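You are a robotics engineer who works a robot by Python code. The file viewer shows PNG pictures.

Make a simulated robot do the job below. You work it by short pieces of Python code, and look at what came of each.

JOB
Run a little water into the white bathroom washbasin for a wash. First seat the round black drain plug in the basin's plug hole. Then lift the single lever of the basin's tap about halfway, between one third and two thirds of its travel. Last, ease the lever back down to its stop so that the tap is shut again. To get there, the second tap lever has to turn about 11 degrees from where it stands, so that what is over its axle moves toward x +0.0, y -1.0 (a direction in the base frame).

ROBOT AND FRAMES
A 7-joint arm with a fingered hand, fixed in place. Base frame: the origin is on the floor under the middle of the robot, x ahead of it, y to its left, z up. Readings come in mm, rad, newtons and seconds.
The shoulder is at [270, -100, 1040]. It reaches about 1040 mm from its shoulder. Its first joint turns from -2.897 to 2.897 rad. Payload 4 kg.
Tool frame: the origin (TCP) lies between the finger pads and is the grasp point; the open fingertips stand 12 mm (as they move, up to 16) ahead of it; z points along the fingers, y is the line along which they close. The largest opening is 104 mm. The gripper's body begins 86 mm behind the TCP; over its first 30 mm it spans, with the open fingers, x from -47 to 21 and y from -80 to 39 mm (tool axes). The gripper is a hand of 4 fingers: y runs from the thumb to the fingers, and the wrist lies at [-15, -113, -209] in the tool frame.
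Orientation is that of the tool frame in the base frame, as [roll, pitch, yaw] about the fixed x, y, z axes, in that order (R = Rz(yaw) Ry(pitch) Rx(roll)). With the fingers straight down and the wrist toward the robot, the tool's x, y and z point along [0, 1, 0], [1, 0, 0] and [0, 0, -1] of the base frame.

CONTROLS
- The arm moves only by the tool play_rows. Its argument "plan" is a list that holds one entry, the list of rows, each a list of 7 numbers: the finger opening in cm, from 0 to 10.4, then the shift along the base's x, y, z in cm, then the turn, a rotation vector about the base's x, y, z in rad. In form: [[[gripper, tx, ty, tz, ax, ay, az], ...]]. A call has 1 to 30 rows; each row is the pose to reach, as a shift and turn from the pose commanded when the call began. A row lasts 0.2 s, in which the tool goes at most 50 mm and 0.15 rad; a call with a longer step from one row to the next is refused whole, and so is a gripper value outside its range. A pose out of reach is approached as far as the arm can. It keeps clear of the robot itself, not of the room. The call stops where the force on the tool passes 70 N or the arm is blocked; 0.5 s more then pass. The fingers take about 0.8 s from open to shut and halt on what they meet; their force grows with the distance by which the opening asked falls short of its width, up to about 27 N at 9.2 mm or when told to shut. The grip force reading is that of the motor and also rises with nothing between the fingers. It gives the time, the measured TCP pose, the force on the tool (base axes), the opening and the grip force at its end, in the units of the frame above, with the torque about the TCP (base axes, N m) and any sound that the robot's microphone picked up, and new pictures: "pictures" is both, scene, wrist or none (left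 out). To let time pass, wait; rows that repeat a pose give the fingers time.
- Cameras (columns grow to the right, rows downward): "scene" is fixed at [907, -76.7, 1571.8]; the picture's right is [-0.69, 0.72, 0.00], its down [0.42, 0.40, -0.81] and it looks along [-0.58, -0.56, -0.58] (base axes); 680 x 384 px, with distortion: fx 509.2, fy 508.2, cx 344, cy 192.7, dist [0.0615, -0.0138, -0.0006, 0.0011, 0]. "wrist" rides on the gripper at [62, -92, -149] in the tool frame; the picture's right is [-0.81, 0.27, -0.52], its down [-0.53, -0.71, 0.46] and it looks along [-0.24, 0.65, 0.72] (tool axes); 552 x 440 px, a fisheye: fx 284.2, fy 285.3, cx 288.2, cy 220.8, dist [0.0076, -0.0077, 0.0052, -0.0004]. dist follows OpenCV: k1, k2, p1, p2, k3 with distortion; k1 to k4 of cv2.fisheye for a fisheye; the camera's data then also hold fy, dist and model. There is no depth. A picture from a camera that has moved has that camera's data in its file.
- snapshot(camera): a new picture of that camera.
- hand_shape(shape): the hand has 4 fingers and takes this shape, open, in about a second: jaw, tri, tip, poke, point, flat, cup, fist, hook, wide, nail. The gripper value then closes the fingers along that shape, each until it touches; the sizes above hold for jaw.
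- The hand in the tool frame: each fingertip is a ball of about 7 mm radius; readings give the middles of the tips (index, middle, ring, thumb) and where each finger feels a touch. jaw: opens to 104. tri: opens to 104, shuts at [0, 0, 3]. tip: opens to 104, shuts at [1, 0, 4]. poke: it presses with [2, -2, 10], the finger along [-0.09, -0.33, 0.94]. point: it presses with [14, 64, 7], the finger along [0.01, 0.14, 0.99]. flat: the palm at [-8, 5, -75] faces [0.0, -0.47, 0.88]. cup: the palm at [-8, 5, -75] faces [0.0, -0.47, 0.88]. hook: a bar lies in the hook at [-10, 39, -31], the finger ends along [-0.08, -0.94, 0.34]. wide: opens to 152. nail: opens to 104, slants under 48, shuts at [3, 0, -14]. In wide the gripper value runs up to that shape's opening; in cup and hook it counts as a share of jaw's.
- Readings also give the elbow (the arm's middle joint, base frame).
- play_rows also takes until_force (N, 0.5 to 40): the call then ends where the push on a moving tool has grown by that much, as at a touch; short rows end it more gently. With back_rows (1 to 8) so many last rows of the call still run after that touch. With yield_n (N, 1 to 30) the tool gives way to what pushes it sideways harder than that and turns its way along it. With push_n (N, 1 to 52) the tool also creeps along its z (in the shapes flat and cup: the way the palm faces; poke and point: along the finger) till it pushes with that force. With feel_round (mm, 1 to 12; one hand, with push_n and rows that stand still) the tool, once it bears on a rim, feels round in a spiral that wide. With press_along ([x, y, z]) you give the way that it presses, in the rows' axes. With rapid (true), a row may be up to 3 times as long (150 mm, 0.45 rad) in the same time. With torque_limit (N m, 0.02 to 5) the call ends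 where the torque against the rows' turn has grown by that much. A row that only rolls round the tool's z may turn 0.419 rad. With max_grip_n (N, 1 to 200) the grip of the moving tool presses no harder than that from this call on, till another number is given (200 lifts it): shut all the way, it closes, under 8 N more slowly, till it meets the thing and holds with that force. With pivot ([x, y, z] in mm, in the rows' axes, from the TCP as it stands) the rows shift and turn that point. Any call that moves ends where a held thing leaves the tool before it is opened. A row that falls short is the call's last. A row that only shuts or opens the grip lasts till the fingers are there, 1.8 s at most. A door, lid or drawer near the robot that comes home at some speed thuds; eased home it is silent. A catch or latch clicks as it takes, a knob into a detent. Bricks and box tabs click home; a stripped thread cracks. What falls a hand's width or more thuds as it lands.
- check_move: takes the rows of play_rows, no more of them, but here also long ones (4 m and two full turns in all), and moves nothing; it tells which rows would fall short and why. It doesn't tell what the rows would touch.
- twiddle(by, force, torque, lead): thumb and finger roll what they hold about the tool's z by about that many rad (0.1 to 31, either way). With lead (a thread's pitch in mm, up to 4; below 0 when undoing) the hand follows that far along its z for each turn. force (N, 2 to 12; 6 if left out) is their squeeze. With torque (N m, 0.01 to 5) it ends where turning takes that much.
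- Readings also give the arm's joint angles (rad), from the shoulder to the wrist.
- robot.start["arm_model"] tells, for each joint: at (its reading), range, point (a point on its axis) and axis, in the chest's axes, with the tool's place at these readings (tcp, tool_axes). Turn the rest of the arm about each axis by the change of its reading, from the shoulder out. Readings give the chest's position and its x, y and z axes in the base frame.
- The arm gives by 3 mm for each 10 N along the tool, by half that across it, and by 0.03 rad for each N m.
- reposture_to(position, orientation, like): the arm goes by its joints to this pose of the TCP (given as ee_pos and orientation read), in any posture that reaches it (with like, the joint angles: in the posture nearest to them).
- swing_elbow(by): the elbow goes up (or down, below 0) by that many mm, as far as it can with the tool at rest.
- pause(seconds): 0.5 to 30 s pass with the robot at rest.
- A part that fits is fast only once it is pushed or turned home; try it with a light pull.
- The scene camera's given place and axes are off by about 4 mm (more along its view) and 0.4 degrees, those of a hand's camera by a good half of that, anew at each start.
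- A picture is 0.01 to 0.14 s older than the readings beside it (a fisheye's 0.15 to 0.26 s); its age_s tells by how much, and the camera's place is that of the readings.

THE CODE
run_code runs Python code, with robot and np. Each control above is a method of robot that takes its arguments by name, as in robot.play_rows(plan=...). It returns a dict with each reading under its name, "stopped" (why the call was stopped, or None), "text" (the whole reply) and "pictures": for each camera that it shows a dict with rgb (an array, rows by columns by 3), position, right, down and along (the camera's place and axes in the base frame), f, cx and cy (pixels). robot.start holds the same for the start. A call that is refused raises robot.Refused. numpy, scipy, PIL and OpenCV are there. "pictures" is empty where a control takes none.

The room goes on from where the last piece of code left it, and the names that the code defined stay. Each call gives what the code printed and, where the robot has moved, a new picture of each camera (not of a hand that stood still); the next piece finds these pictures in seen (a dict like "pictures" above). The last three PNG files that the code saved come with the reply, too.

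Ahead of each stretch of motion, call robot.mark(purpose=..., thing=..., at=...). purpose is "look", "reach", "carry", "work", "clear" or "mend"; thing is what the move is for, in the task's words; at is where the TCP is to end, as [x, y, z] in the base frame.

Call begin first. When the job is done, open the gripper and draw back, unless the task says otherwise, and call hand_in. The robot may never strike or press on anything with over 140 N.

Request:
begin()

```text
The code runs in /workdir/runs/start0.
time_s: 0.0
ee_pos: [463.9, -125.6, 1204.8]
orientation: [-3.14, -0.003, 1.57]
force: [0.4, -0.3, 0.6]
torque: [-0.01, 0.0, -0.03]
width: 103.5
gripper_force: 0.1
shape: jaw
fingertips: [[5.9, 58.4, 2.9], [-11.0, 58.2, 4.1], [-27.6, 59.4, 1.0], [0.2, -58.8, 1.5]]
joint angles: [0.012, -0.848, -0.115, 2.347, -0.019, 0.997, -0.112]
elbow: [-20.1, -99.5, 1351.9]
chest position: [272.5, -1.1, 1038.5]
chest axes: [[1.0, -0.0004, -0.001], [0.0004, 1.0, 0.0009], [0.001, -0.0009, 1.0]]
at 0 s; pictures: scene, wrist
```

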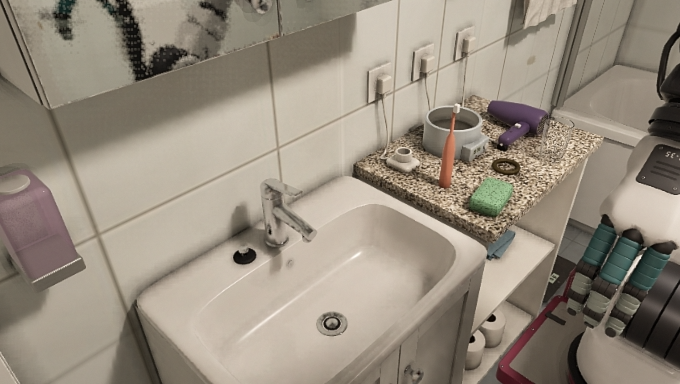

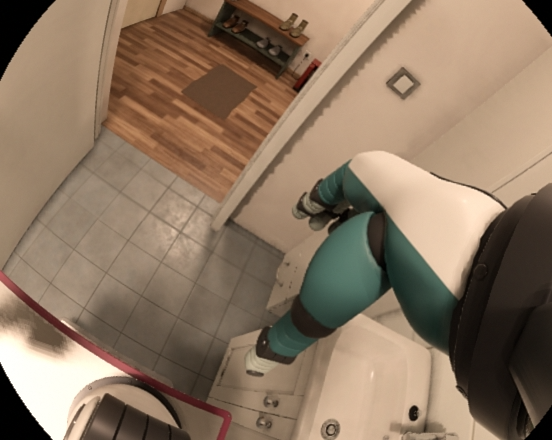

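```python
import numpy as np, cv2
from PIL import Image
print(robot.start.keys())
for k,v in robot.start.items():
    if k not in('pictures',): print(k, v)
for c,p in robot.start['pictures'].items():
    print(c,{k:v for k,v in p.items() if k!='rgb'})
s=robot.start['pictures']['scene']['rgb']
def crop(im,x0,y0,x1,y1,sc,name):
    Image.fromarray(im[y0:y1,x0:x1]).resize(((x1-x0)*sc,(y1-y0)*sc),Image.BICUBIC).save(name)
crop(s,215,160,375,350,6,'a.png')
crop(robot.start['pictures']['wrist']['rgb'],290,340,500,440,6,'b.png')
```

```text
dict_keys(['stopped', 'text', 'time_s', 'ee_pos', 'orientation', 'force', 'torque', 'width', 'gripper_force', 'shape', 'fingertips', 'joint angles', 'elbow', 'chest position', 'chest axes', 'pictures', 'arm_model'])
stopped None
text time_s: 0.0
ee_pos: [463.9, -125.6, 1204.8]
orientation: [-3.14, -0.003, 1.57]
force: [0.4, -0.3, 0.6]
torque: [-0.01, 0.0, -0.03]
width: 103.5
gripper_force: 0.1
shape: jaw
fingertips: [[5.9, 58.4, 2.9], [-11.0, 58.2, 4.1], [-27.6, 59.4, 1.0], [0.2, -58.8, 1.5]]
joint angles: [0.012, -0.848, -0.115, 2.347, -0.019, 0.997, -0.112]
elbow: [-20.1, -99.5, 1351.9]
chest position: [272.5, -1.1, 1038.5]
chest axes: [[1.0, -0.0004, -0.001], [0.0004, 1.0, 0.0009], [0.001, -0.0009, 1.0]]
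time_s 0.0
ee_pos [463.9, -125.6, 1204.8]
orientation [-3.14, -0.003, 1.57]
force [0.4, -0.3, 0.6]
torque [-0.01, 0.0, -0.03]
width 103.5
gripper_force 0.1
shape jaw
fingertips [[5.9, 58.4, 2.9], [-11.0, 58.2, 4.1], [-27.6, 59.4, 1.0], [0.2, -58.8, 1.5]]
joint angles [0.012, -0.848, -0.115, 2.347, -0.019, 0.997, -0.112]
elbow [-20.1, -99.5, 1351.9]
chest position [272.5, -1.1, 1038.5]
chest axes [[1.0, -0.0004, -0.001], [0.0004, 1.0, 0.0009], [0.001, -0.0009, 1.0]]
arm_model {'at': [0.01292, -0.84858, -0.11484, 2.34764, -0.0185, 0.99641, -0.11222], 'range': [[-2.86234, 2.86234], [-1.46608, 2.05949], [-2.56563, 2.56563], [0.03491, 2.56563], [-2.86234, 2.86234], [-2.00713, 2.00713], [-3.00197, 3.00197]], 'point': [[-0.9, -99.2, -143.0], [-1.1, -99.1, 1.0], [-96.6, -97.8, 85.0], [-293.3, -99.7, 310.9], [-176.8, -114.2, 359.0], [77.1, -138.3, 376.7], [119.3, -138.4, 320.9]], 'axis': [[0.001, -0.0009, -1.0], [0.0129, 0.9999, -0.0008], [-0.7509, 0.0102, 0.6603], [0.0884, 0.9924, 0.0852], [0.9931, -0.0944, 0.0693], [0.0898, 0.9937, 0.0667], [0.6027, -0.0009, -0.798]], 'slides': [False, False, False, False, False, False, False], 'tcp': [190.8, -123.5, 167.6], 'tool_axes': [[0.0004, 1.0, -0.0008], [1.0, -0.0004, 0.0011], [0.0011, -0.0008, -1.0]]}
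scene {'position': array([ 907. ,  -76.7, 1571.8]), 'right': array([-0.6939,  0.72  ,  0.    ]), 'down': array([ 0.4199,  0.4047, -0.8123]), 'along': array([-0.5849, -0.5637, -0.5832]), 'f': 509.2, 'cx': 344.0, 'cy': 192.7, 'fy': 508.2, 'dist': array([ 0.0615, -0.0138, -0.0006,  0.0011,  0.    ]), 'model': 'radial', 'age_s': 0.033}
wrist {'position': array([ 370.9,  -64. , 1355. ]), 'right': array([ 0.2757, -0.8102,  0.5173]), 'down': array([-0.7142, -0.5328, -0.4539]), 'along': array([ 0.6434, -0.2443, -0.7255]), 'f': 284.2, 'cx': 288.2, 'cy': 220.8, 'fy': 285.3, 'dist': array([ 0.0076, -0.0077,  0.0052, -0.0004]), 'model': 'fisheye', 'age_s': 0.241}
at 0 s; pictures: a.png, b.png
```

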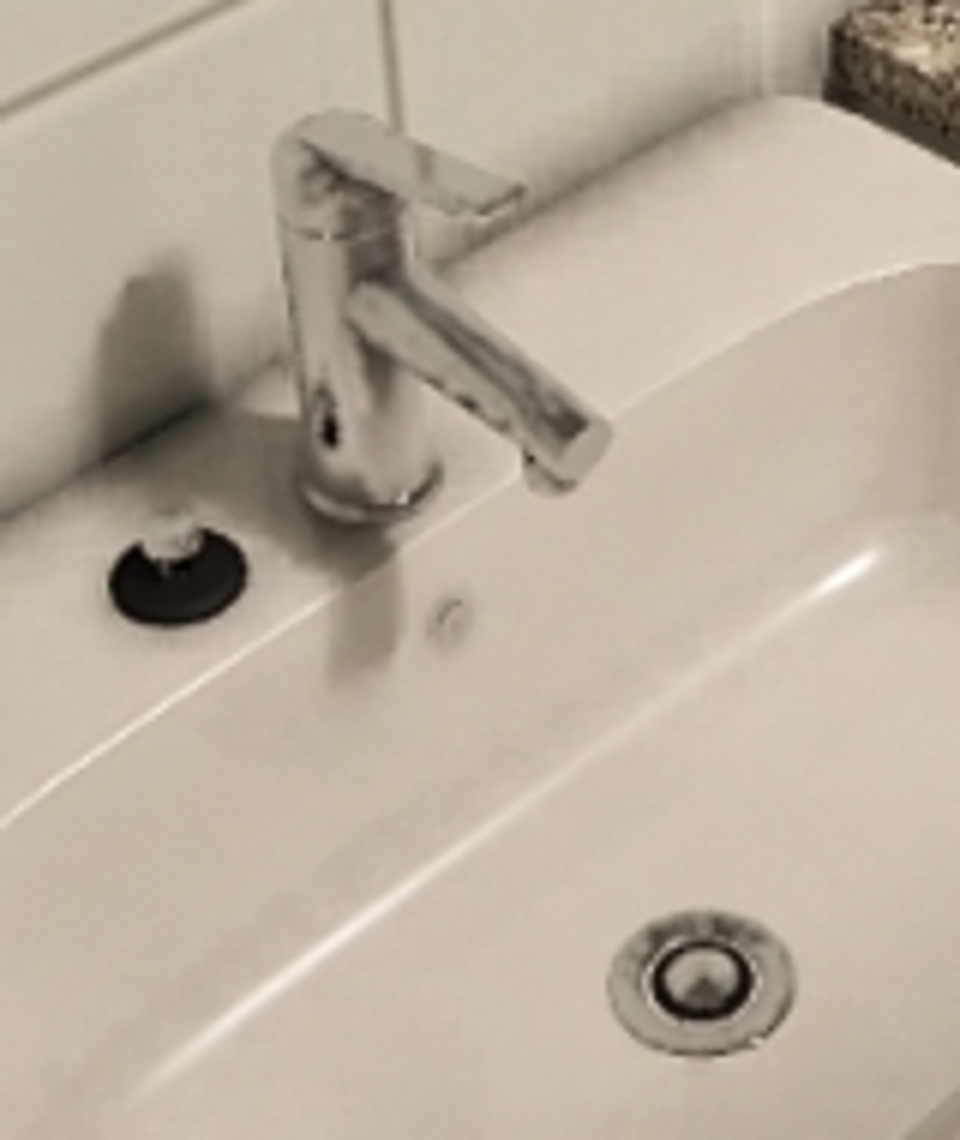

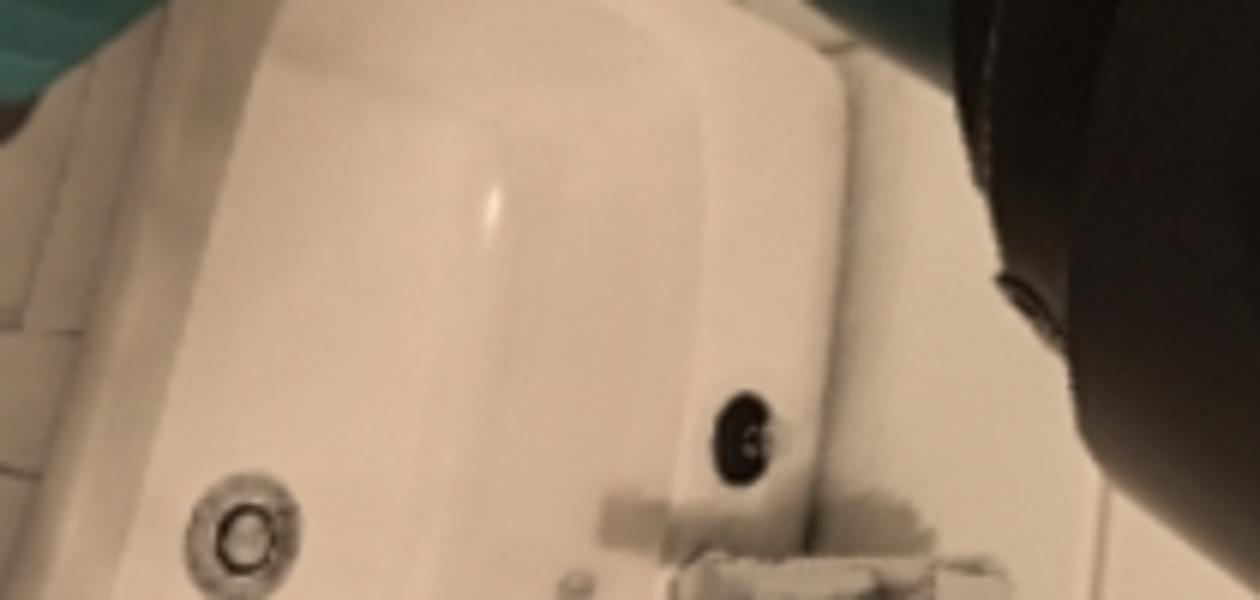

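```python
from scipy.spatial.transform import Rotation as Rot
def K(p): return np.array([[p['f'],0,p['cx']],[0,p['fy'],p['cy']],[0,0,1.]])
def Rc(p):
    M=np.stack([p['right'],p['down'],p['along']],1); u,s,vt=np.linalg.svd(M); return u@vt
def ray(p,u,v):
    pt=np.array([[[u,v]]],float)
    if p['model']=='fisheye': n=cv2.fisheye.undistortPoints(pt,K(p),np.array(p['dist'],float))[0,0]
    else: n=cv2.undistortPoints(pt,K(p),np.array(p['dist'],float))[0,0]
    d=Rc(p)@np.array([n[0],n[1],1]); return np.array(p['position'],float),d/np.linalg.norm(d)
def proj(p,X):
    X=np.atleast_2d(np.array(X,float)); c=(X-p['position'])@Rc(p)
    if p['model']=='fisheye':
        r=np.hypot(c[:,0],c[:,1]); th=np.arctan2(r,c[:,2]); k=p['dist']
        td=th*(1+k[0]*th**2+k[1]*th**4+k[2]*th**6+k[3]*th**8)
        return np.stack([p['f']*td*c[:,0]/r+p['cx'],p['fy']*td*c[:,1]/r+p['cy']],1)
    return cv2.projectPoints(c,np.zeros(3),np.zeros(3),K(p),np.array(p['dist'],float))[0][:,0]
def tri(*rs):
    A=np.zeros((3,3));b=np.zeros(3)
    for o,d in rs:
        P=np.eye(3)-np.outer(d,d);A+=P;b+=P@o
    X=np.linalg.solve(A,b)
    return X.round(1),[round(float(np.linalg.norm((np.eye(3)-np.outer(d,d))@(X-o))),1) for o,d in rs]
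def onz(r,z): o,d=r; return (o+d*(z-o[2])/d[2]).round(1)
def onax(r,ax,val): o,d=r; return (o+d*(val-o[ax])/d[ax]).round(1)
S0=robot.start['pictures']['scene'];W0=robot.start['pictures']['wrist']
def c2p(x,y,x0,y0,sc): return (x0+(x+.5)/sc-.5, y0+(y+.5)/sc-.5)
sp=lambda x,y: ray(S0,*c2p(x,y,215,160,6)); wp=lambda x,y: ray(W0,*c2p(x,y,290,340,6))
print('plug',tri(sp(178,575),wp(744,438)))
print('knob',tri(sp(172,530),wp(772,438)))
print('drain',tri(sp(702,982),wp(243,538)))
print('overflow',tri(sp(450,620),wp(577,587)))
X=tri(sp(178,575),wp(744,438))[0]
for q in [(108,580),(248,570),(178,627)]: print(onz(sp(*q),X[2]))
X=tri(sp(702,982),wp(243,538))[0]
for q in [(608,985),(796,980),(652,982),(753,982),(702,908),(702,1056)]: print(onz(sp(*q),X[2]))
crop(s,225,235,265,275,24,'a.png');crop(s,310,302,355,345,22,'b.png');crop(s,250,170,330,255,12,'c.png')
```

```text
plug (array([ 483.7, -773.7,  848.6]), [3.2, 3.2])
knob (array([ 482.6, -774.9,  865.8]), [1.5, 1.5])
drain (array([ 402.7, -601.3,  708.9]), [3.2, 3.2])
overflow (array([ 404. , -726.7,  802.8]), [2.7, 2.7])
[ 504.3 -784.9  848.6]
[ 467.9 -754.2  848.6]
[ 501.8 -748.7  848.6]
[ 428.8 -620.8  708.9]
[ 380.9 -574.2  708.9]
[ 417.1 -610.5  708.9]
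[ 392.2 -584.6  708.9]
[ 380.8 -621.7  708.9]
[ 427.5 -574.8  708.9]
at 0 s; pictures: a.png, b.png, c.png
```

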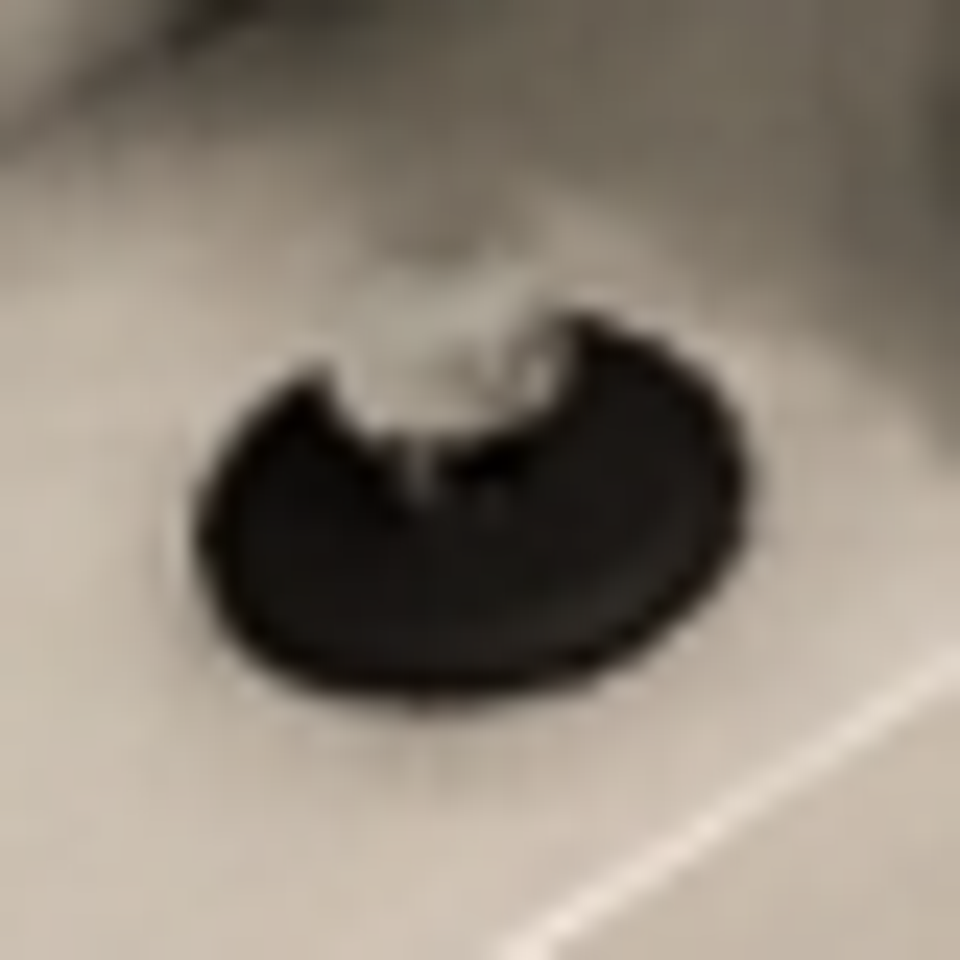

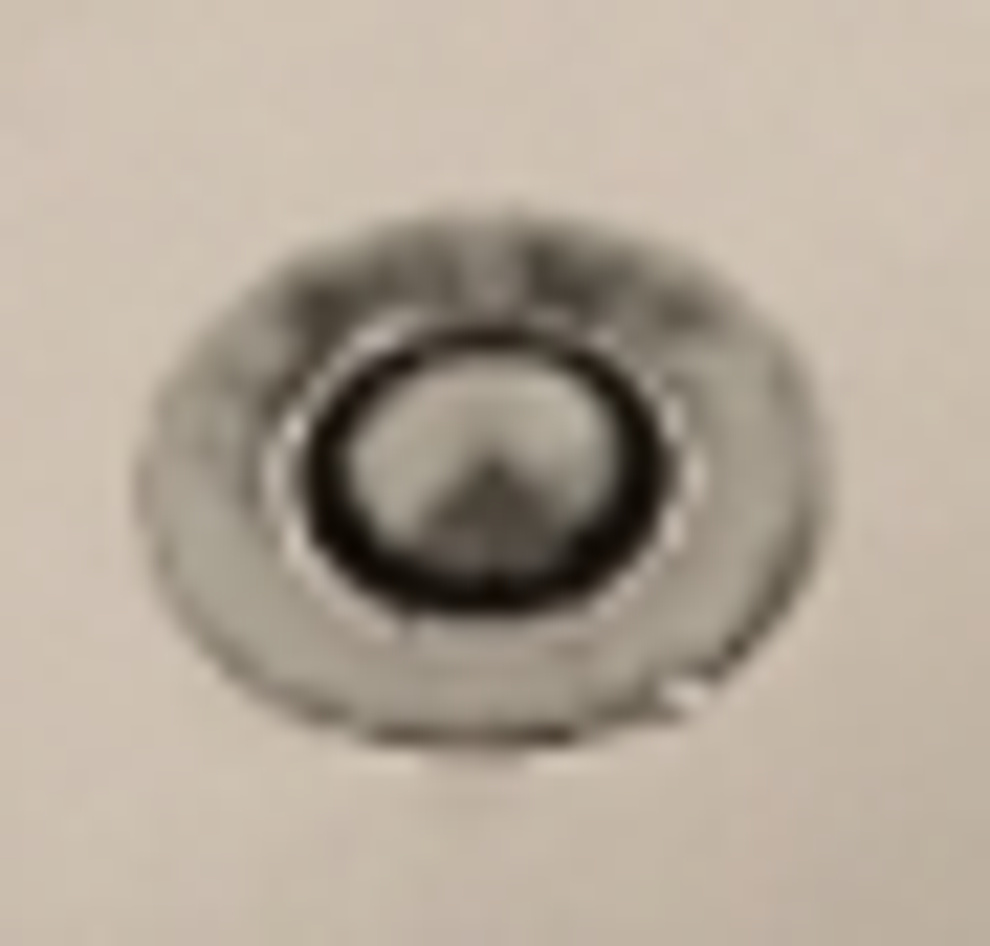

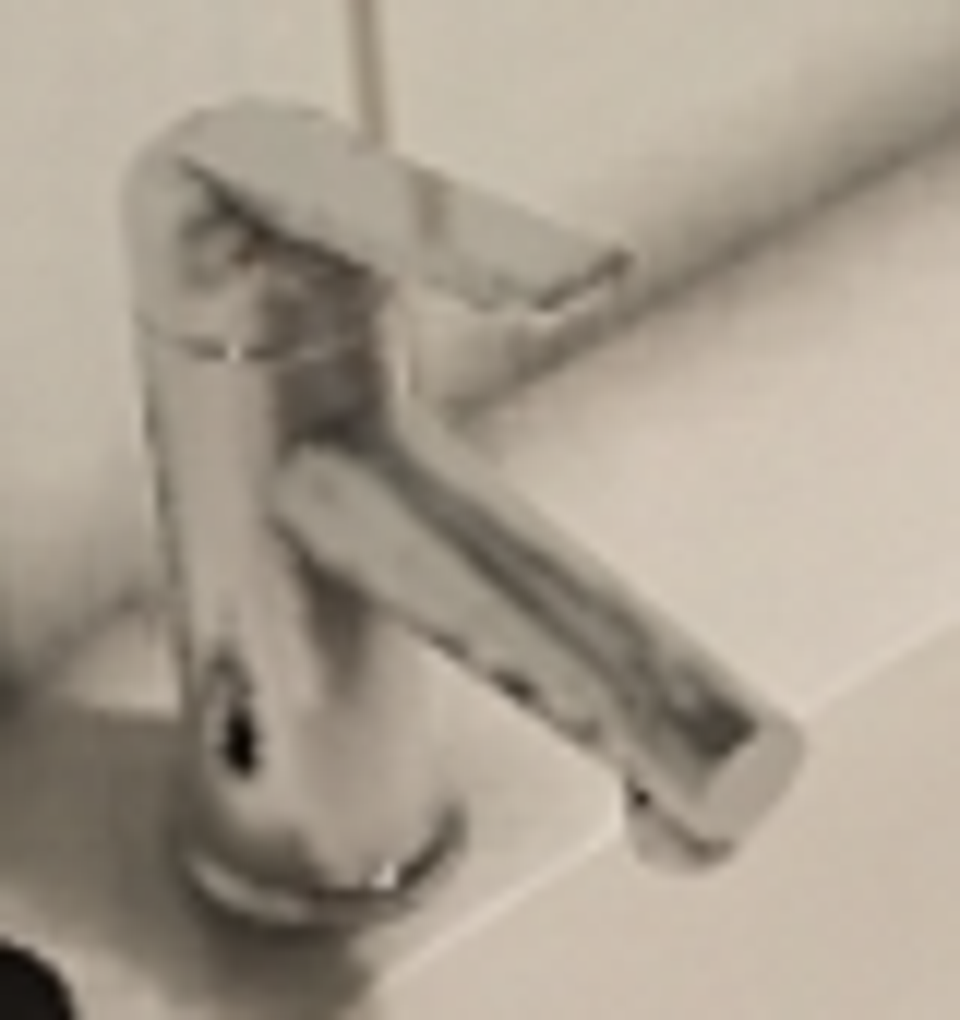

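```python
cp=lambda x,y: ray(S0,*c2p(x,y,250,170,12))
print('base ctr z=845',onz(cp(320,830),845), onz(cp(178,850),845),onz(cp(465,815),845))
for n,q in dict(base=(320,830),topctr=(255,160),levertipmid=(585,280),spoutend=(752,790),aer=(680,850),seam=(260,325),levertipL=(540,310),levertipR=(632,258),leverback=(215,115)).items():
    print(n,onax(cp(*q),0,404), onax(cp(*q),0,407))
# basin corners
for n,q in dict(bl=(137,300),br=(345,177),fr=(488,250),wallmid=(230,240),front=(400,338),innerfront=(400,322),innerback=(270,260),innerleft=(197,330),innerright=(452,250)).items(): print(n,onz(ray(S0,*q),845))
# cabinet
for q in [(50,108),(280,36),(385,0),(0,70),(15,0)]:
    print(q,[onax(ray(S0,*q),1,y) for y in (-820,-720,-680,-650)])
Image.fromarray(s).resize((1360,768),Image.BICUBIC).save('a.png')
Image.fromarray(W0['rgb']).resize((1104,880),Image.BICUBIC).save('b.png')
```

```text
base ctr z=845 [ 403.8 -766.1  845. ] [ 425.  -780.3  845. ] [ 382.9 -750.3  845. ]
base [ 404.  -765.8  845.3] [ 407.  -761.7  849.6]
topctr [ 404.  -764.9  993.1] [ 407.  -760.8  996.6]
levertipmid [ 404.  -681.5 1010.1] [ 407.  -677.9 1013.4]
spoutend [ 404.  -647.6  924.7] [ 407.  -644.2  928.6]
aer [ 404.  -666.4  900.5] [ 407.  -662.9  904.5]
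seam [ 404.  -768.3  957.3] [ 407.  -764.1  961. ]
levertipL [ 404.  -693.1  998.4] [ 407.  -689.4 1001.8]
levertipR [ 404.  -669.8 1020.1] [ 407.  -666.2 1023.4]
leverback [ 404.  -774.7  997.6] [ 407.  -770.6 1001. ]
bl [ 696.6 -818.8  845. ]
br [ 126.6 -825.2  845. ]
fr [ 117.1 -417.3  845. ]
wallmid [ 475.5 -834.7  845. ]
front [ 423.8 -406.9  845. ]
innerfront [ 396.3 -429.   845. ]
innerback [ 455.8 -723.6  845. ]
innerleft [ 658.8 -677.   845. ]
innerright [ 169.6 -471.2  845. ]
(50, 108) [array([ 720.9, -820. , 1249.3]), array([ 745.9, -720. , 1292.7]), array([ 755.9, -680. , 1310. ]), array([ 763.5, -650. , 1323. ])]
(280, 36) [array([ 307.9, -820. , 1252.1]), array([ 388.5, -720. , 1295.1]), array([ 420.7, -680. , 1312.3]), array([ 444.9, -650. , 1325.2])]
(385, 0) [array([   6.2, -820. , 1257.8]), array([ 127.4, -720. , 1300.1]), array([ 175.9, -680. , 1316.9]), array([ 212.2, -650. , 1329.6])]
(0, 70) [array([ 758.7, -820. , 1314.6]), array([ 778.6, -720. , 1349.2]), array([ 786.6, -680. , 1363. ]), array([ 792.6, -650. , 1373.4])]
(15, 0) [array([ 713.8, -820. , 1390.9]), array([ 739.8, -720. , 1415.2]), array([ 750.2, -680. , 1425. ]), array([ 758. , -650. , 1432.3])]
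at 0 s; pictures: a.png, b.png
```

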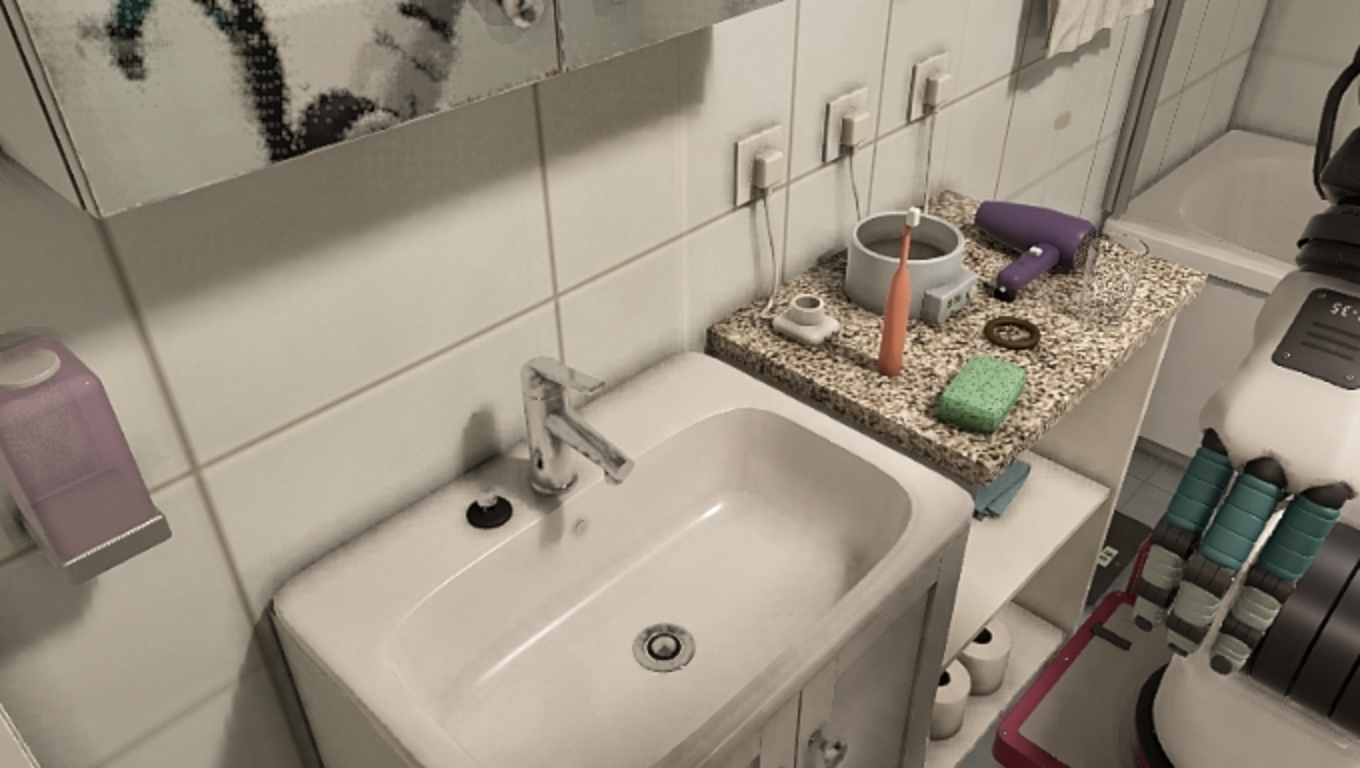

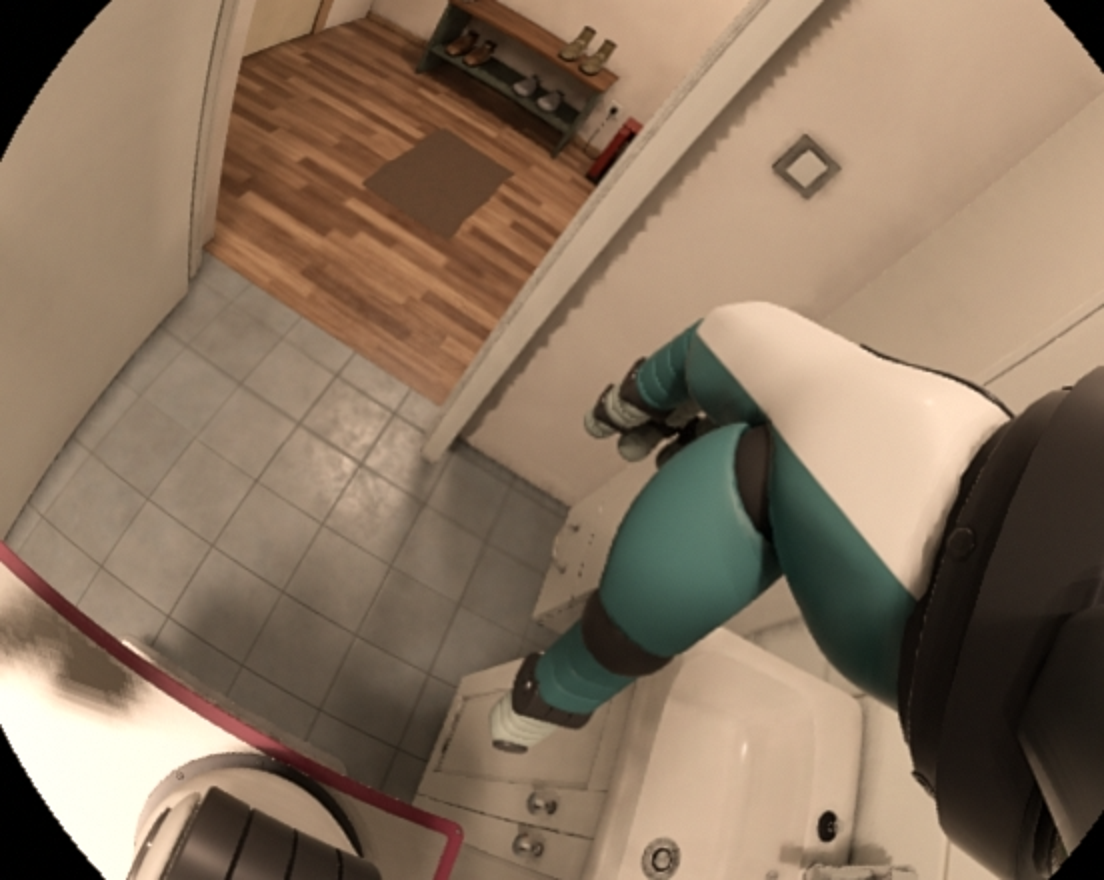

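```python
from scipy.spatial.transform import Slerp
from scipy.interpolate import CubicSpline, PchipInterpolator
ST={'p':np.array(robot.start['ee_pos'],float),'R':Rot.from_euler('xyz',robot.start['orientation']),'g':10.4}
def ori(yaw_deg=0,tilt_deg=0):
    # yaw 0: tool y toward the wall (-Y), z down; tilt: z leans toward the wall
    R0=Rot.from_matrix(np.array([[1,0,0],[0,-1,0],[0,0,-1.]]).T)
    return Rot.from_euler('z',yaw_deg,degrees=True)*Rot.from_euler('x',-tilt_deg,degrees=True)*R0
def path(wps,step=40,astep=0.12,ease=True,nmin=2):
    # wps: list of (pos,Rot,grip cm); a smooth curve through them from the commanded pose
    P=np.array([ST['p']]+[np.array(w[0],float) for w in wps]); Rs=[ST['R']]+[w[1] for w in wps]; G=[ST['g']]+[w[2] for w in wps]
    V=np.array([(r*ST['R'].inv()).as_rotvec() for r in Rs])
    d=[max(np.linalg.norm(P[i+1]-P[i])/step,(Rs[i+1]*Rs[i].inv()).magnitude()/astep,1e-3) for i in range(len(wps))]
    t=np.r_[0,np.cumsum(d)]
    f=PchipInterpolator(t,np.c_[P,V,G]) 
    n=max(nmin,int(np.ceil(t[-1]*(1.25 if ease else 1))))
    while True:
        u=np.arange(0,n+1)/n
        if ease:
            a=0.2; v=1/(1-a); u=np.where(u<a,v*u*u/(2*a),np.where(u>1-a,1-v*(1-u)**2/(2*a),v*(u-a/2)))
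        Y=f(u*t[-1])
        if np.linalg.norm(np.diff(Y[:,:3],axis=0),axis=1).max()<49 and np.linalg.norm(np.diff(Y[:,3:6],axis=0),axis=1).max()<0.147: break
        n+=1
    return [[float(np.clip(y[6],0,10.4))]+list(map(float,(y[:3]-ST['p'])/10))+list(map(float,y[3:6])) for y in Y[1:]]
def show(r):
    print({k:r[k] for k in r if k not in('pictures','text','chest position','chest axes')})
def play(rows,**kw):
    r=robot.play_rows(plan=[rows],**kw); 
    if r['stopped'] or 'until_force' in kw or 'push_n' in kw or 'yield_n' in kw:
        ST['p']=np.array(r['ee_pos'],float); ST['R']=Rot.from_euler('xyz',r['orientation'])
    else:
        l=rows[-1]; ST['p']=ST['p']+np.array(l[1:4])*10; ST['R']=Rot.from_rotvec(l[4:7])*ST['R']
    ST['g']=rows[-1][0]; ST['last']=r
    print(r['text']); print('cmd',ST['p'].round(1)); return r
print(ori(0,10).as_matrix().round(2))
rows=path([((490,-430,1150),ori(35,3),8.0),((488,-715,975),ori(-8,5),4.6)])
print(len(rows)); print(robot.check_move(plan=[rows])['text'])
robot.mark(purpose='reach',thing='round black drain plug',at=[484,-774,868])
r=robot.hand_shape(shape='tip'); print(r['text'])
```

```text
[[ 1.    0.    0.  ]
 [ 0.   -0.98 -0.17]
 [ 0.    0.17 -0.98]]
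21
every row is in reach
fingertips at the last pose, as now bent (base frame): [[484.0, -772.0, 979.0], [467.0, -771.0, 978.0], [450.0, -768.0, 982.0], [494.0, -656.0, 969.0]]
time_s: 0.9
ee_pos: [464.0, -125.7, 1204.7]
orientation: [-3.14, -0.003, 1.57]
force: [0.0, -0.9, 0.4]
torque: [-0.02, 0.03, -0.03]
width: 103.2
gripper_force: 0.0
shape: tip
fingertips: [[0.3, 58.4, 3.4], [-8.2, -2.7, -43.1], [-24.7, -7.8, -50.6], [0.2, -58.8, 1.5]]
joint angles: [0.012, -0.848, -0.113, 2.347, -0.017, 0.997, -0.112]
elbow: [-20.1, -99.5, 1351.9]
chest position: [272.5, -1.0, 1038.5]
chest axes: [[1.0, 0.0, -0.001], [0.0, 1.0, 0.0009], [0.001, -0.0009, 1.0]]
at 1 s; pictures: scene, wrist
```

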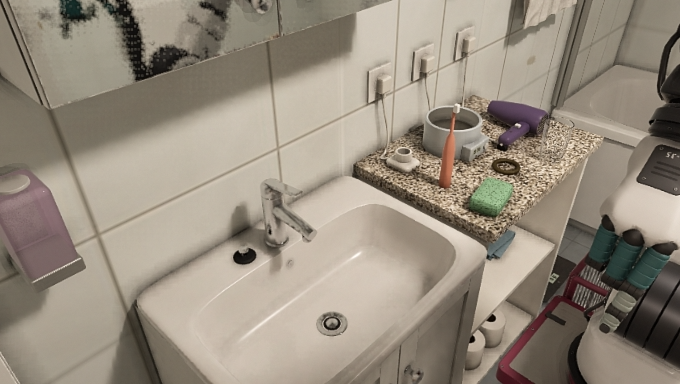

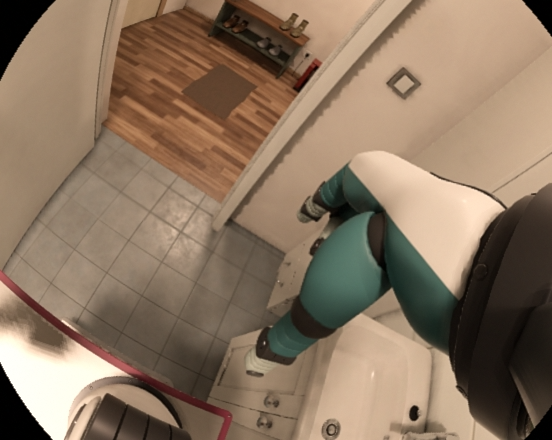

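```python
robot.mark(purpose='reach',thing='round black drain plug',at=[490,-742,940])
rows=path([((495,-450,1135),ori(30,2),7.5),((494,-680,1010),ori(-5,4),5.0),((490,-742,940),ori(-8,4),4.4)])
print(len(rows)); print(robot.check_move(plan=[rows])['text'])
r=play(rows,pictures='both')
S1,W1=r['pictures']['scene'],r['pictures']['wrist']
Image.fromarray(W1['rgb']).resize((1104,880),Image.BICUBIC).save('a.png')
Image.fromarray(S1['rgb']).resize((1360,768),Image.BICUBIC).save('b.png')
print(proj(W1,[[484,-774,849],[483,-775,866],[403,-601,709]]))
```

```text
23
every row is in reach
fingertips at the last pose, as now bent (base frame): [[480.0, -798.0, 943.0], [480.0, -734.0, 984.0], [465.0, -727.0, 991.0], [496.0, -683.0, 935.0]]
time_s: 6.6
ee_pos: [488.8, -741.6, 941.4]
orientation: [3.071, 0.008, -0.136]
force: [0.2, 0.2, -0.2]
torque: [-0.02, -0.03, 0.02]
width: 45.1
gripper_force: 0.0
shape: tip
fingertips: [[-0.3, 29.2, 4.5], [-8.2, -4.0, -46.6], [-25.1, -7.1, -55.2], [-0.6, -30.2, 2.9]]
joint angles: [0.841, 0.597, -0.435, 1.784, -0.628, 0.227, 1.147]
elbow: [435.0, -310.0, 1370.3]
joints allow a turn about the tool's z of: [2.618, -3.665]
chest position: [271.3, -3.4, 1038.7]
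chest axes: [[1.0, 0.0, -0.0015], [0.0, 1.0, 0.002], [0.0015, -0.002, 1.0]]
cmd [ 490. -742.  940.]
[[242.48624256 282.12240078]
 [251.34782323 275.40961946]
 [229.95117905 451.23743104]]
at 7 s; pictures: scene, wrist, a.png, b.png
```

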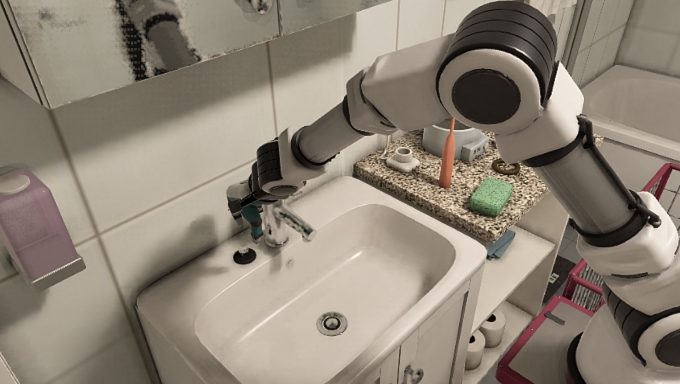

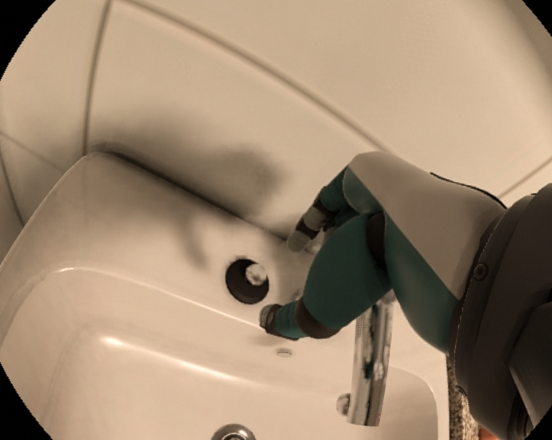

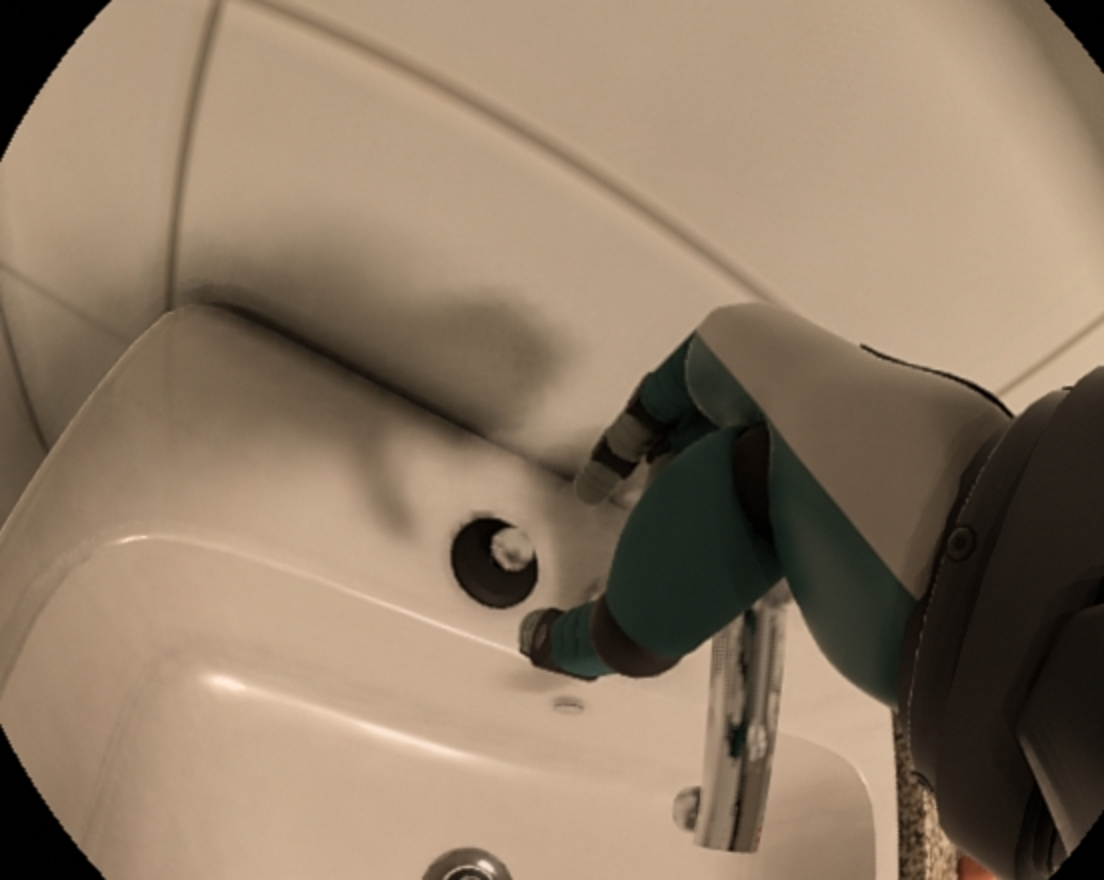

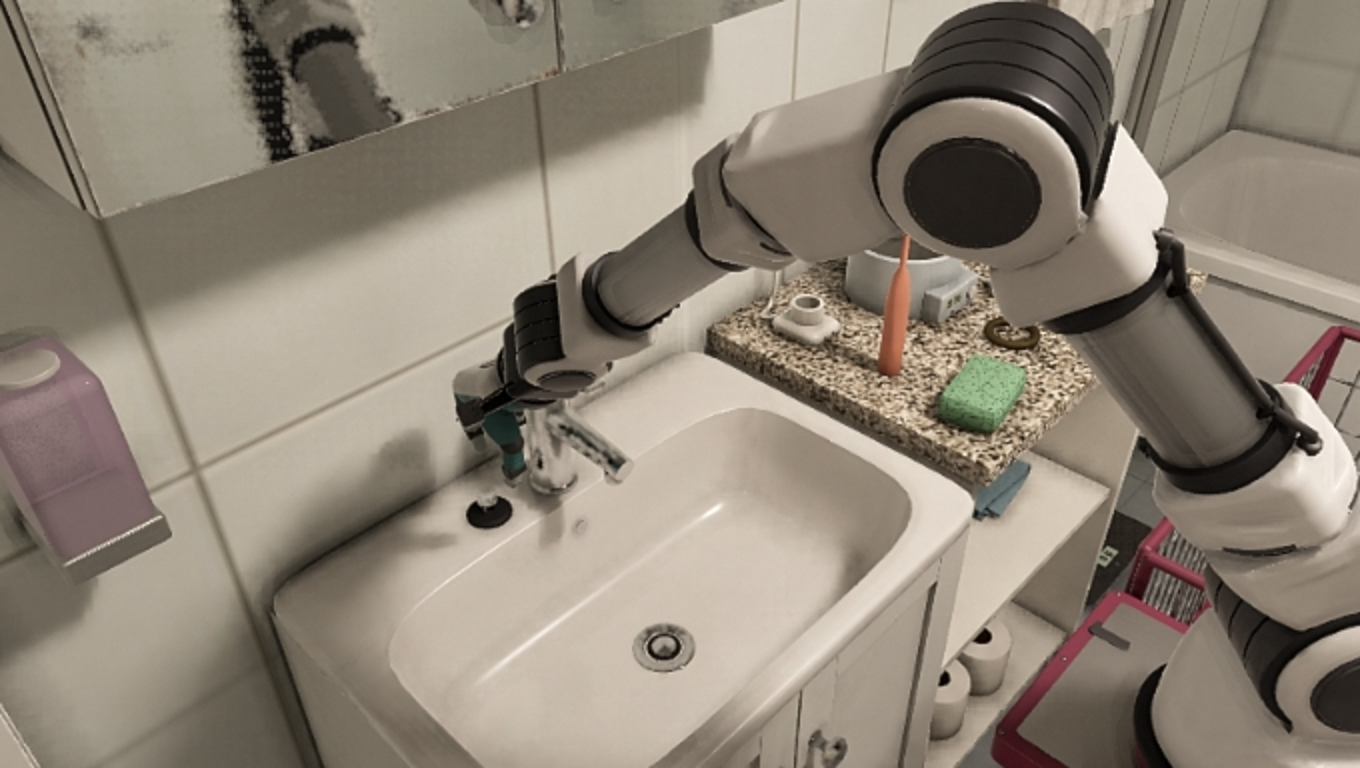

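```python
def snap(c):
    r=robot.snapshot(camera=c); return r['pictures'][c]
def avg(c,n=4):
    ps=[snap(c) for _ in range(n)]; p=dict(ps[-1]); p['rgb']=np.mean([q['rgb'].astype(float) for q in ps],0).round().astype(np.uint8); return p
W1=avg('wrist');S1=avg('scene')
print({k:v for k,v in W1.items() if k!='rgb'})
def tips(r):
    R=Rot.from_euler('xyz',r['orientation']); return np.array(r['ee_pos'])+R.apply(np.array(r['fingertips']))
def crop2(p,x0,y0,x1,y1,sc,name,pts=None,gamma=1.0,curves=()):
    im=p['rgb'][y0:y1,x0:x1]
    im=(255*(im/255.)**gamma).astype(np.uint8)
    im=np.array(Image.fromarray(im).resize(((x1-x0)*sc,(y1-y0)*sc),Image.BICUBIC))
    f=lambda uv:(int(round((uv[0]-x0+.5)*sc-.5)),int(round((uv[1]-y0+.5)*sc-.5)))
    if pts is not None:
        for uv in proj(p,pts): cv2.drawMarker(im,f(uv),(255,0,0),cv2.MARKER_CROSS,14,1)
    for c in curves:
        cv2.polylines(im,[np.array([f(uv) for uv in proj(p,c)])],False,(0,255,0),1)
    Image.fromarray(im).save(name)
T1=tips(ST['last']);print(T1.round(1))
crop2(W1,210,215,330,345,8,'a.png',T1[[0,3]],0.7)
crop2(S1,215,175,295,275,10,'b.png',T1[[0,3]],0.7)
crop2(W1,200,330,410,440,6,'c.png',None,0.8)
```

```text
{'position': array([ 564.5, -647.9, 1083.4]), 'right': array([-0.831 , -0.1262,  0.5417]), 'down': array([-0.4401,  0.7449, -0.5015]), 'along': array([-0.3403, -0.655 , -0.6746]), 'f': 284.2, 'cx': 288.2, 'cy': 220.8, 'fy': 285.3, 'dist': array([ 0.0076, -0.0077,  0.0052, -0.0004]), 'model': 'fisheye', 'age_s': 0.247}
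[[ 484.5 -770.7  939. ]
 [ 482.  -733.3  987.7]
 [ 465.9 -727.4  996.2]
 [ 492.2 -711.9  936.4]]
at 7 s; pictures: a.png, b.png, c.png
```

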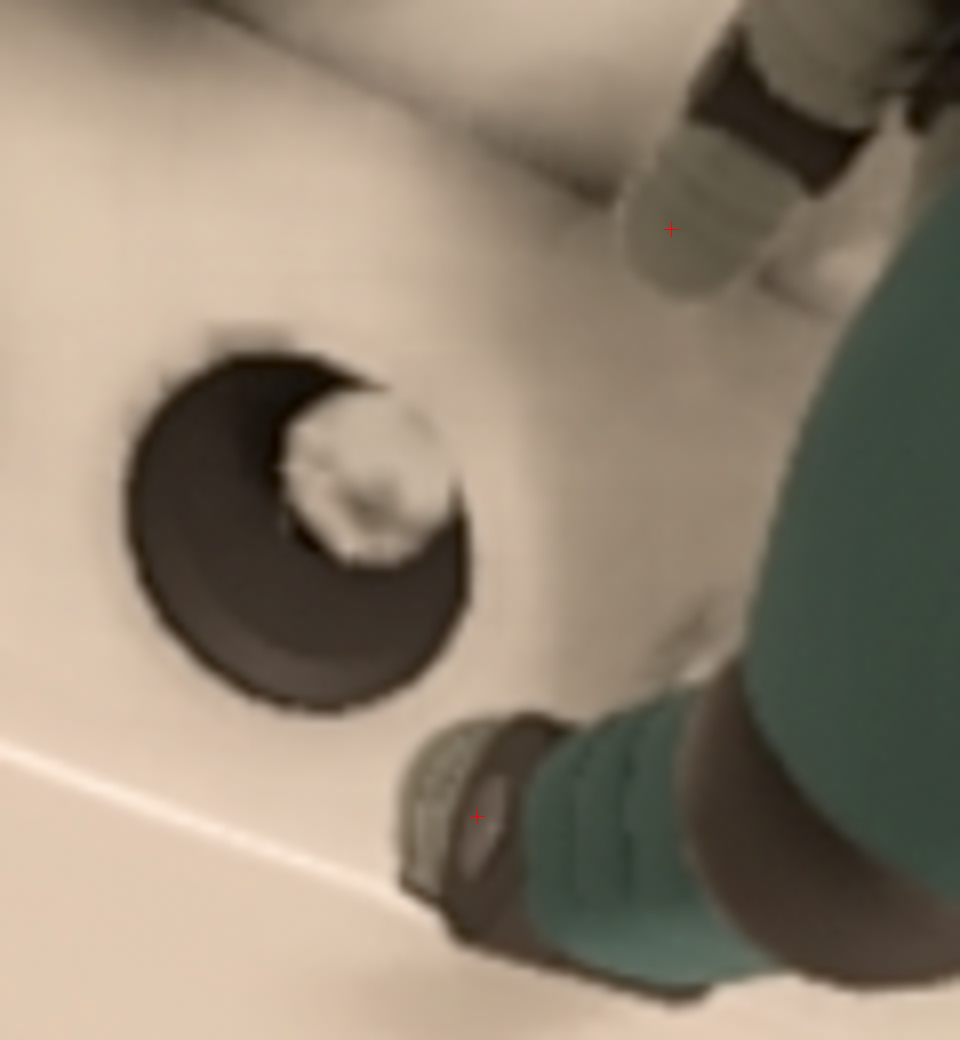

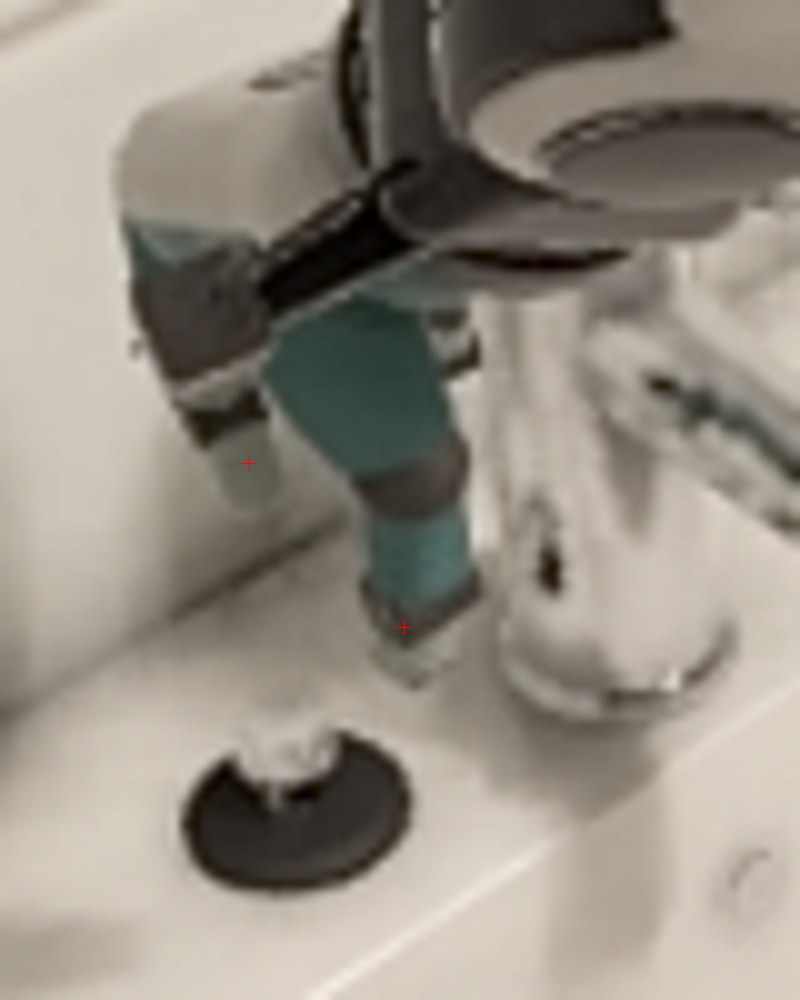

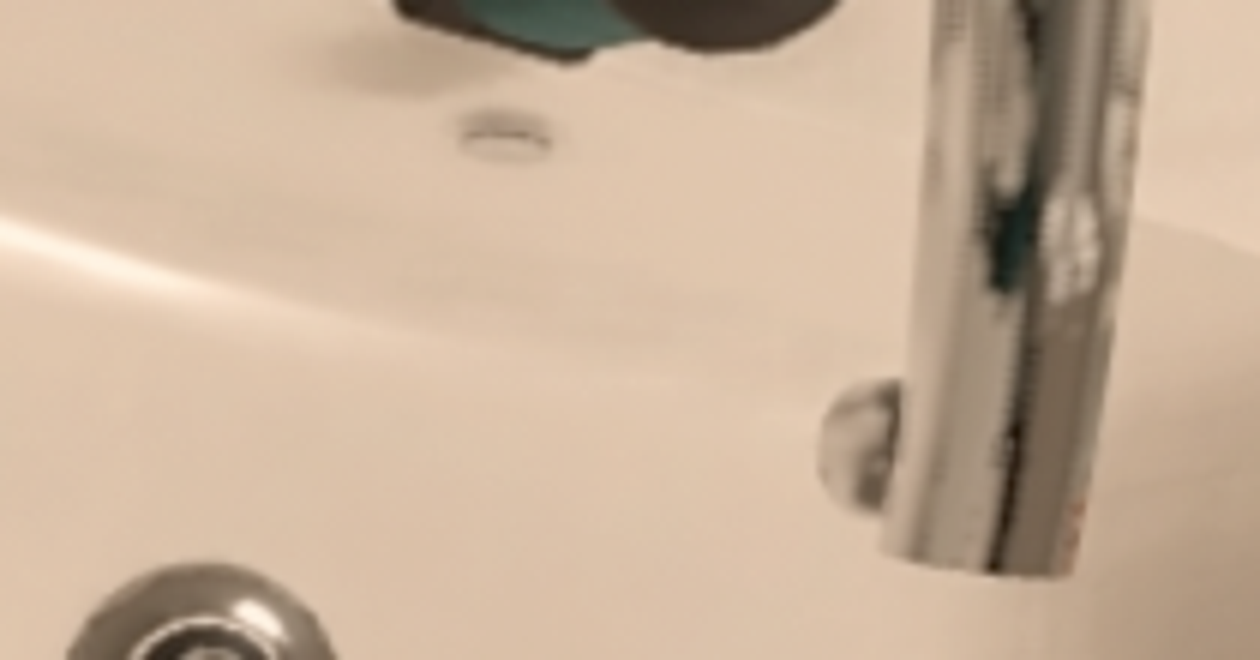

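```python
from scipy.optimize import least_squares
RW_tool=None
def toolpose(r): return np.array(r['ee_pos'],float),Rot.from_euler('xyz',r['orientation'])
def adj(p,x):
    # x: 3 shift + 3 rotation, in the camera's own axes
    q=dict(p); M=Rc(p); q['position']=np.array(p['position'])+M@x[:3]; M2=M@Rot.from_rotvec(x[3:6]).as_matrix()
    q['right'],q['down'],q['along']=M2[:,0],M2[:,1],M2[:,2]; return q
views={'S':S0,'W0':W0,'W1':W1}
obs=[('disc','S',(244.2,255.6),.4),('disc','W1',(246.8,281.3),.5),('disc','W0',c2p(744,438,290,340,6),.5),
('knob','S',(243.4,248.9),.6),('knob','W1',(255.7,274.1),.6),('knob','W0',c2p(770,438,290,340,6),1.),
('drain','S',c2p(485,480,310,302,22),.4),('drain','W0',c2p(243,538,290,340,6),.5),('drain','W1',c2p(205,675,200,330,6),2.),
('over','S',c2p(450,620,215,160,6),.5),('over','W0',c2p(577,587,290,340,6),.7),('over','W1',c2p(505,137,200,330,6),.7),
('spout','S',c2p(752,790,250,170,12),.7),('spout','W1',c2p(990,570,200,330,6),3.)]
known=[(T1[0],'S',c2p(250,478,215,175,10),1.2),(T1[3],'S',c2p(410,645,215,175,10),1.2),(T1[0],'W1',c2p(682,243,210,215,8),2.),(T1[3],'W1',c2p(465,800,210,215,8),3.)]
def BA():
    names=sorted({o[0] for o in obs})
    X0=[tri(*[ray(views[v],*uv) for n,v,uv,s in obs if n==nm])[0] for nm in names]
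    def cams(x): return {k:adj(p,x[:6] if k[0]=='S' else x[6:12]) for k,p in views.items()}
    def res(x):
        C=cams(x); X=dict(zip(names,x[12:].reshape(-1,3))); e=[]
        for n,v,uv,s in obs: e+=list((proj(C[v],X[n])[0]-uv)/s)
        for P,v,uv,s in known: e+=list((proj(C[v],P)[0]-uv)/s)
        e+=list(x[:3]/[3,3,5])+list(x[3:6]/np.radians(.3))+list(x[6:9]/2)+list(x[9:12]/np.radians(.2))
        return np.array(e)
    o=least_squares(res,np.r_[np.zeros(12),np.ravel(X0)],x_scale=np.r_[[1]*3,[.001]*3,[1]*3,[.001]*3,np.ones(3*len(names))])
    cov=np.linalg.inv(o.jac.T@o.jac); sd=np.sqrt(np.diag(cov))
    print('cost',o.cost,'scene',o.x[:3].round(1),np.degrees(o.x[3:6]).round(2),'wrist',o.x[6:9].round(1),np.degrees(o.x[9:12]).round(2))
    for i,n in enumerate(names): print(n,o.x[12+3*i:15+3*i].round(1),sd[12+3*i:15+3*i].round(1),'raw',X0[i])
    print(o.fun[:2*(len(obs)+len(known))].reshape(-1,2).round(1).tolist())
    return o.x[:6],o.x[6:12],dict(zip(names,o.x[12:].reshape(-1,3)))
xs,xw,PT=BA()
Wa=adj(W1,xw)
for q in [(215,10),(600,195)]: print('wall',onz(ray(Wa,*c2p(*q,210,215,8)),PT['disc'][2]-6))
for q in [(127,490),(470,570),(270,353),(320,715)]: print('rim',onz(ray(Wa,*c2p(*q,210,215,8)),PT['disc'][2]))
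for q in [(280,460),(460,490),(370,385),(375,567)]: print('knob',onz(ray(Wa,*c2p(*q,210,215,8)),PT['knob'][2]))
```

```text
cost 6.506581887848895 scene [-0.1 -0.8  3.5] [ 0.15 -0.04  0.18] wrist [-0.7 -0.8 -1.5] [-0.15 -0.15  0.13]
disc [ 480.7 -777.6  845.9] [1.3 2.1 3.4] raw [ 482.4 -775.3  848.2]
drain [ 397.8 -608.2  701.1] [1.6 1.9 3.6] raw [ 398.6 -610.5  698.7]
knob [ 479.2 -779.9  861.7] [1.8 2.8 4.2] raw [ 481.4 -776.8  864. ]
over [ 399.7 -733.1  798.1] [1.6 1.5 3.2] raw [ 402.  -731.2  800.3]
spout [ 400.7 -651.8  926.5] [3.1 2.6 3.8] raw [ 397.8 -652.5  923.1]
[[0.7, -0.2], [-0.2, -0.4], [-0.4, -0.4], [0.2, 0.1], [-0.1, -0.1], [0.4, 0.2], [-0.7, 0.0], [-0.3, 0.6], [0.2, 1.4], [-0.2, 0.2], [0.0, 0.1], [0.1, 0.1], [0.2, -0.7], [-1.2, 0.2], [0.0, 0.6], [-0.3, 0.3], [0.1, -0.8], [1.3, 0.6]]
wall [ 509.2 -852.2  839.9]
wall [ 444.2 -853.6  839.9]
rim [ 503.2 -773.7  845.9]
rim [ 456.6 -782.3  845.9]
rim [ 490.  -800.1  845.9]
rim [ 472.6 -755.5  845.9]
knob [ 490.5 -777.   861.7]
knob [ 467.2 -783.2  861.7]
knob [ 481.6 -791.8  861.7]
knob [ 476.  -768.7  861.7]
at 7 s; pictures: none, as the robot has not moved
```

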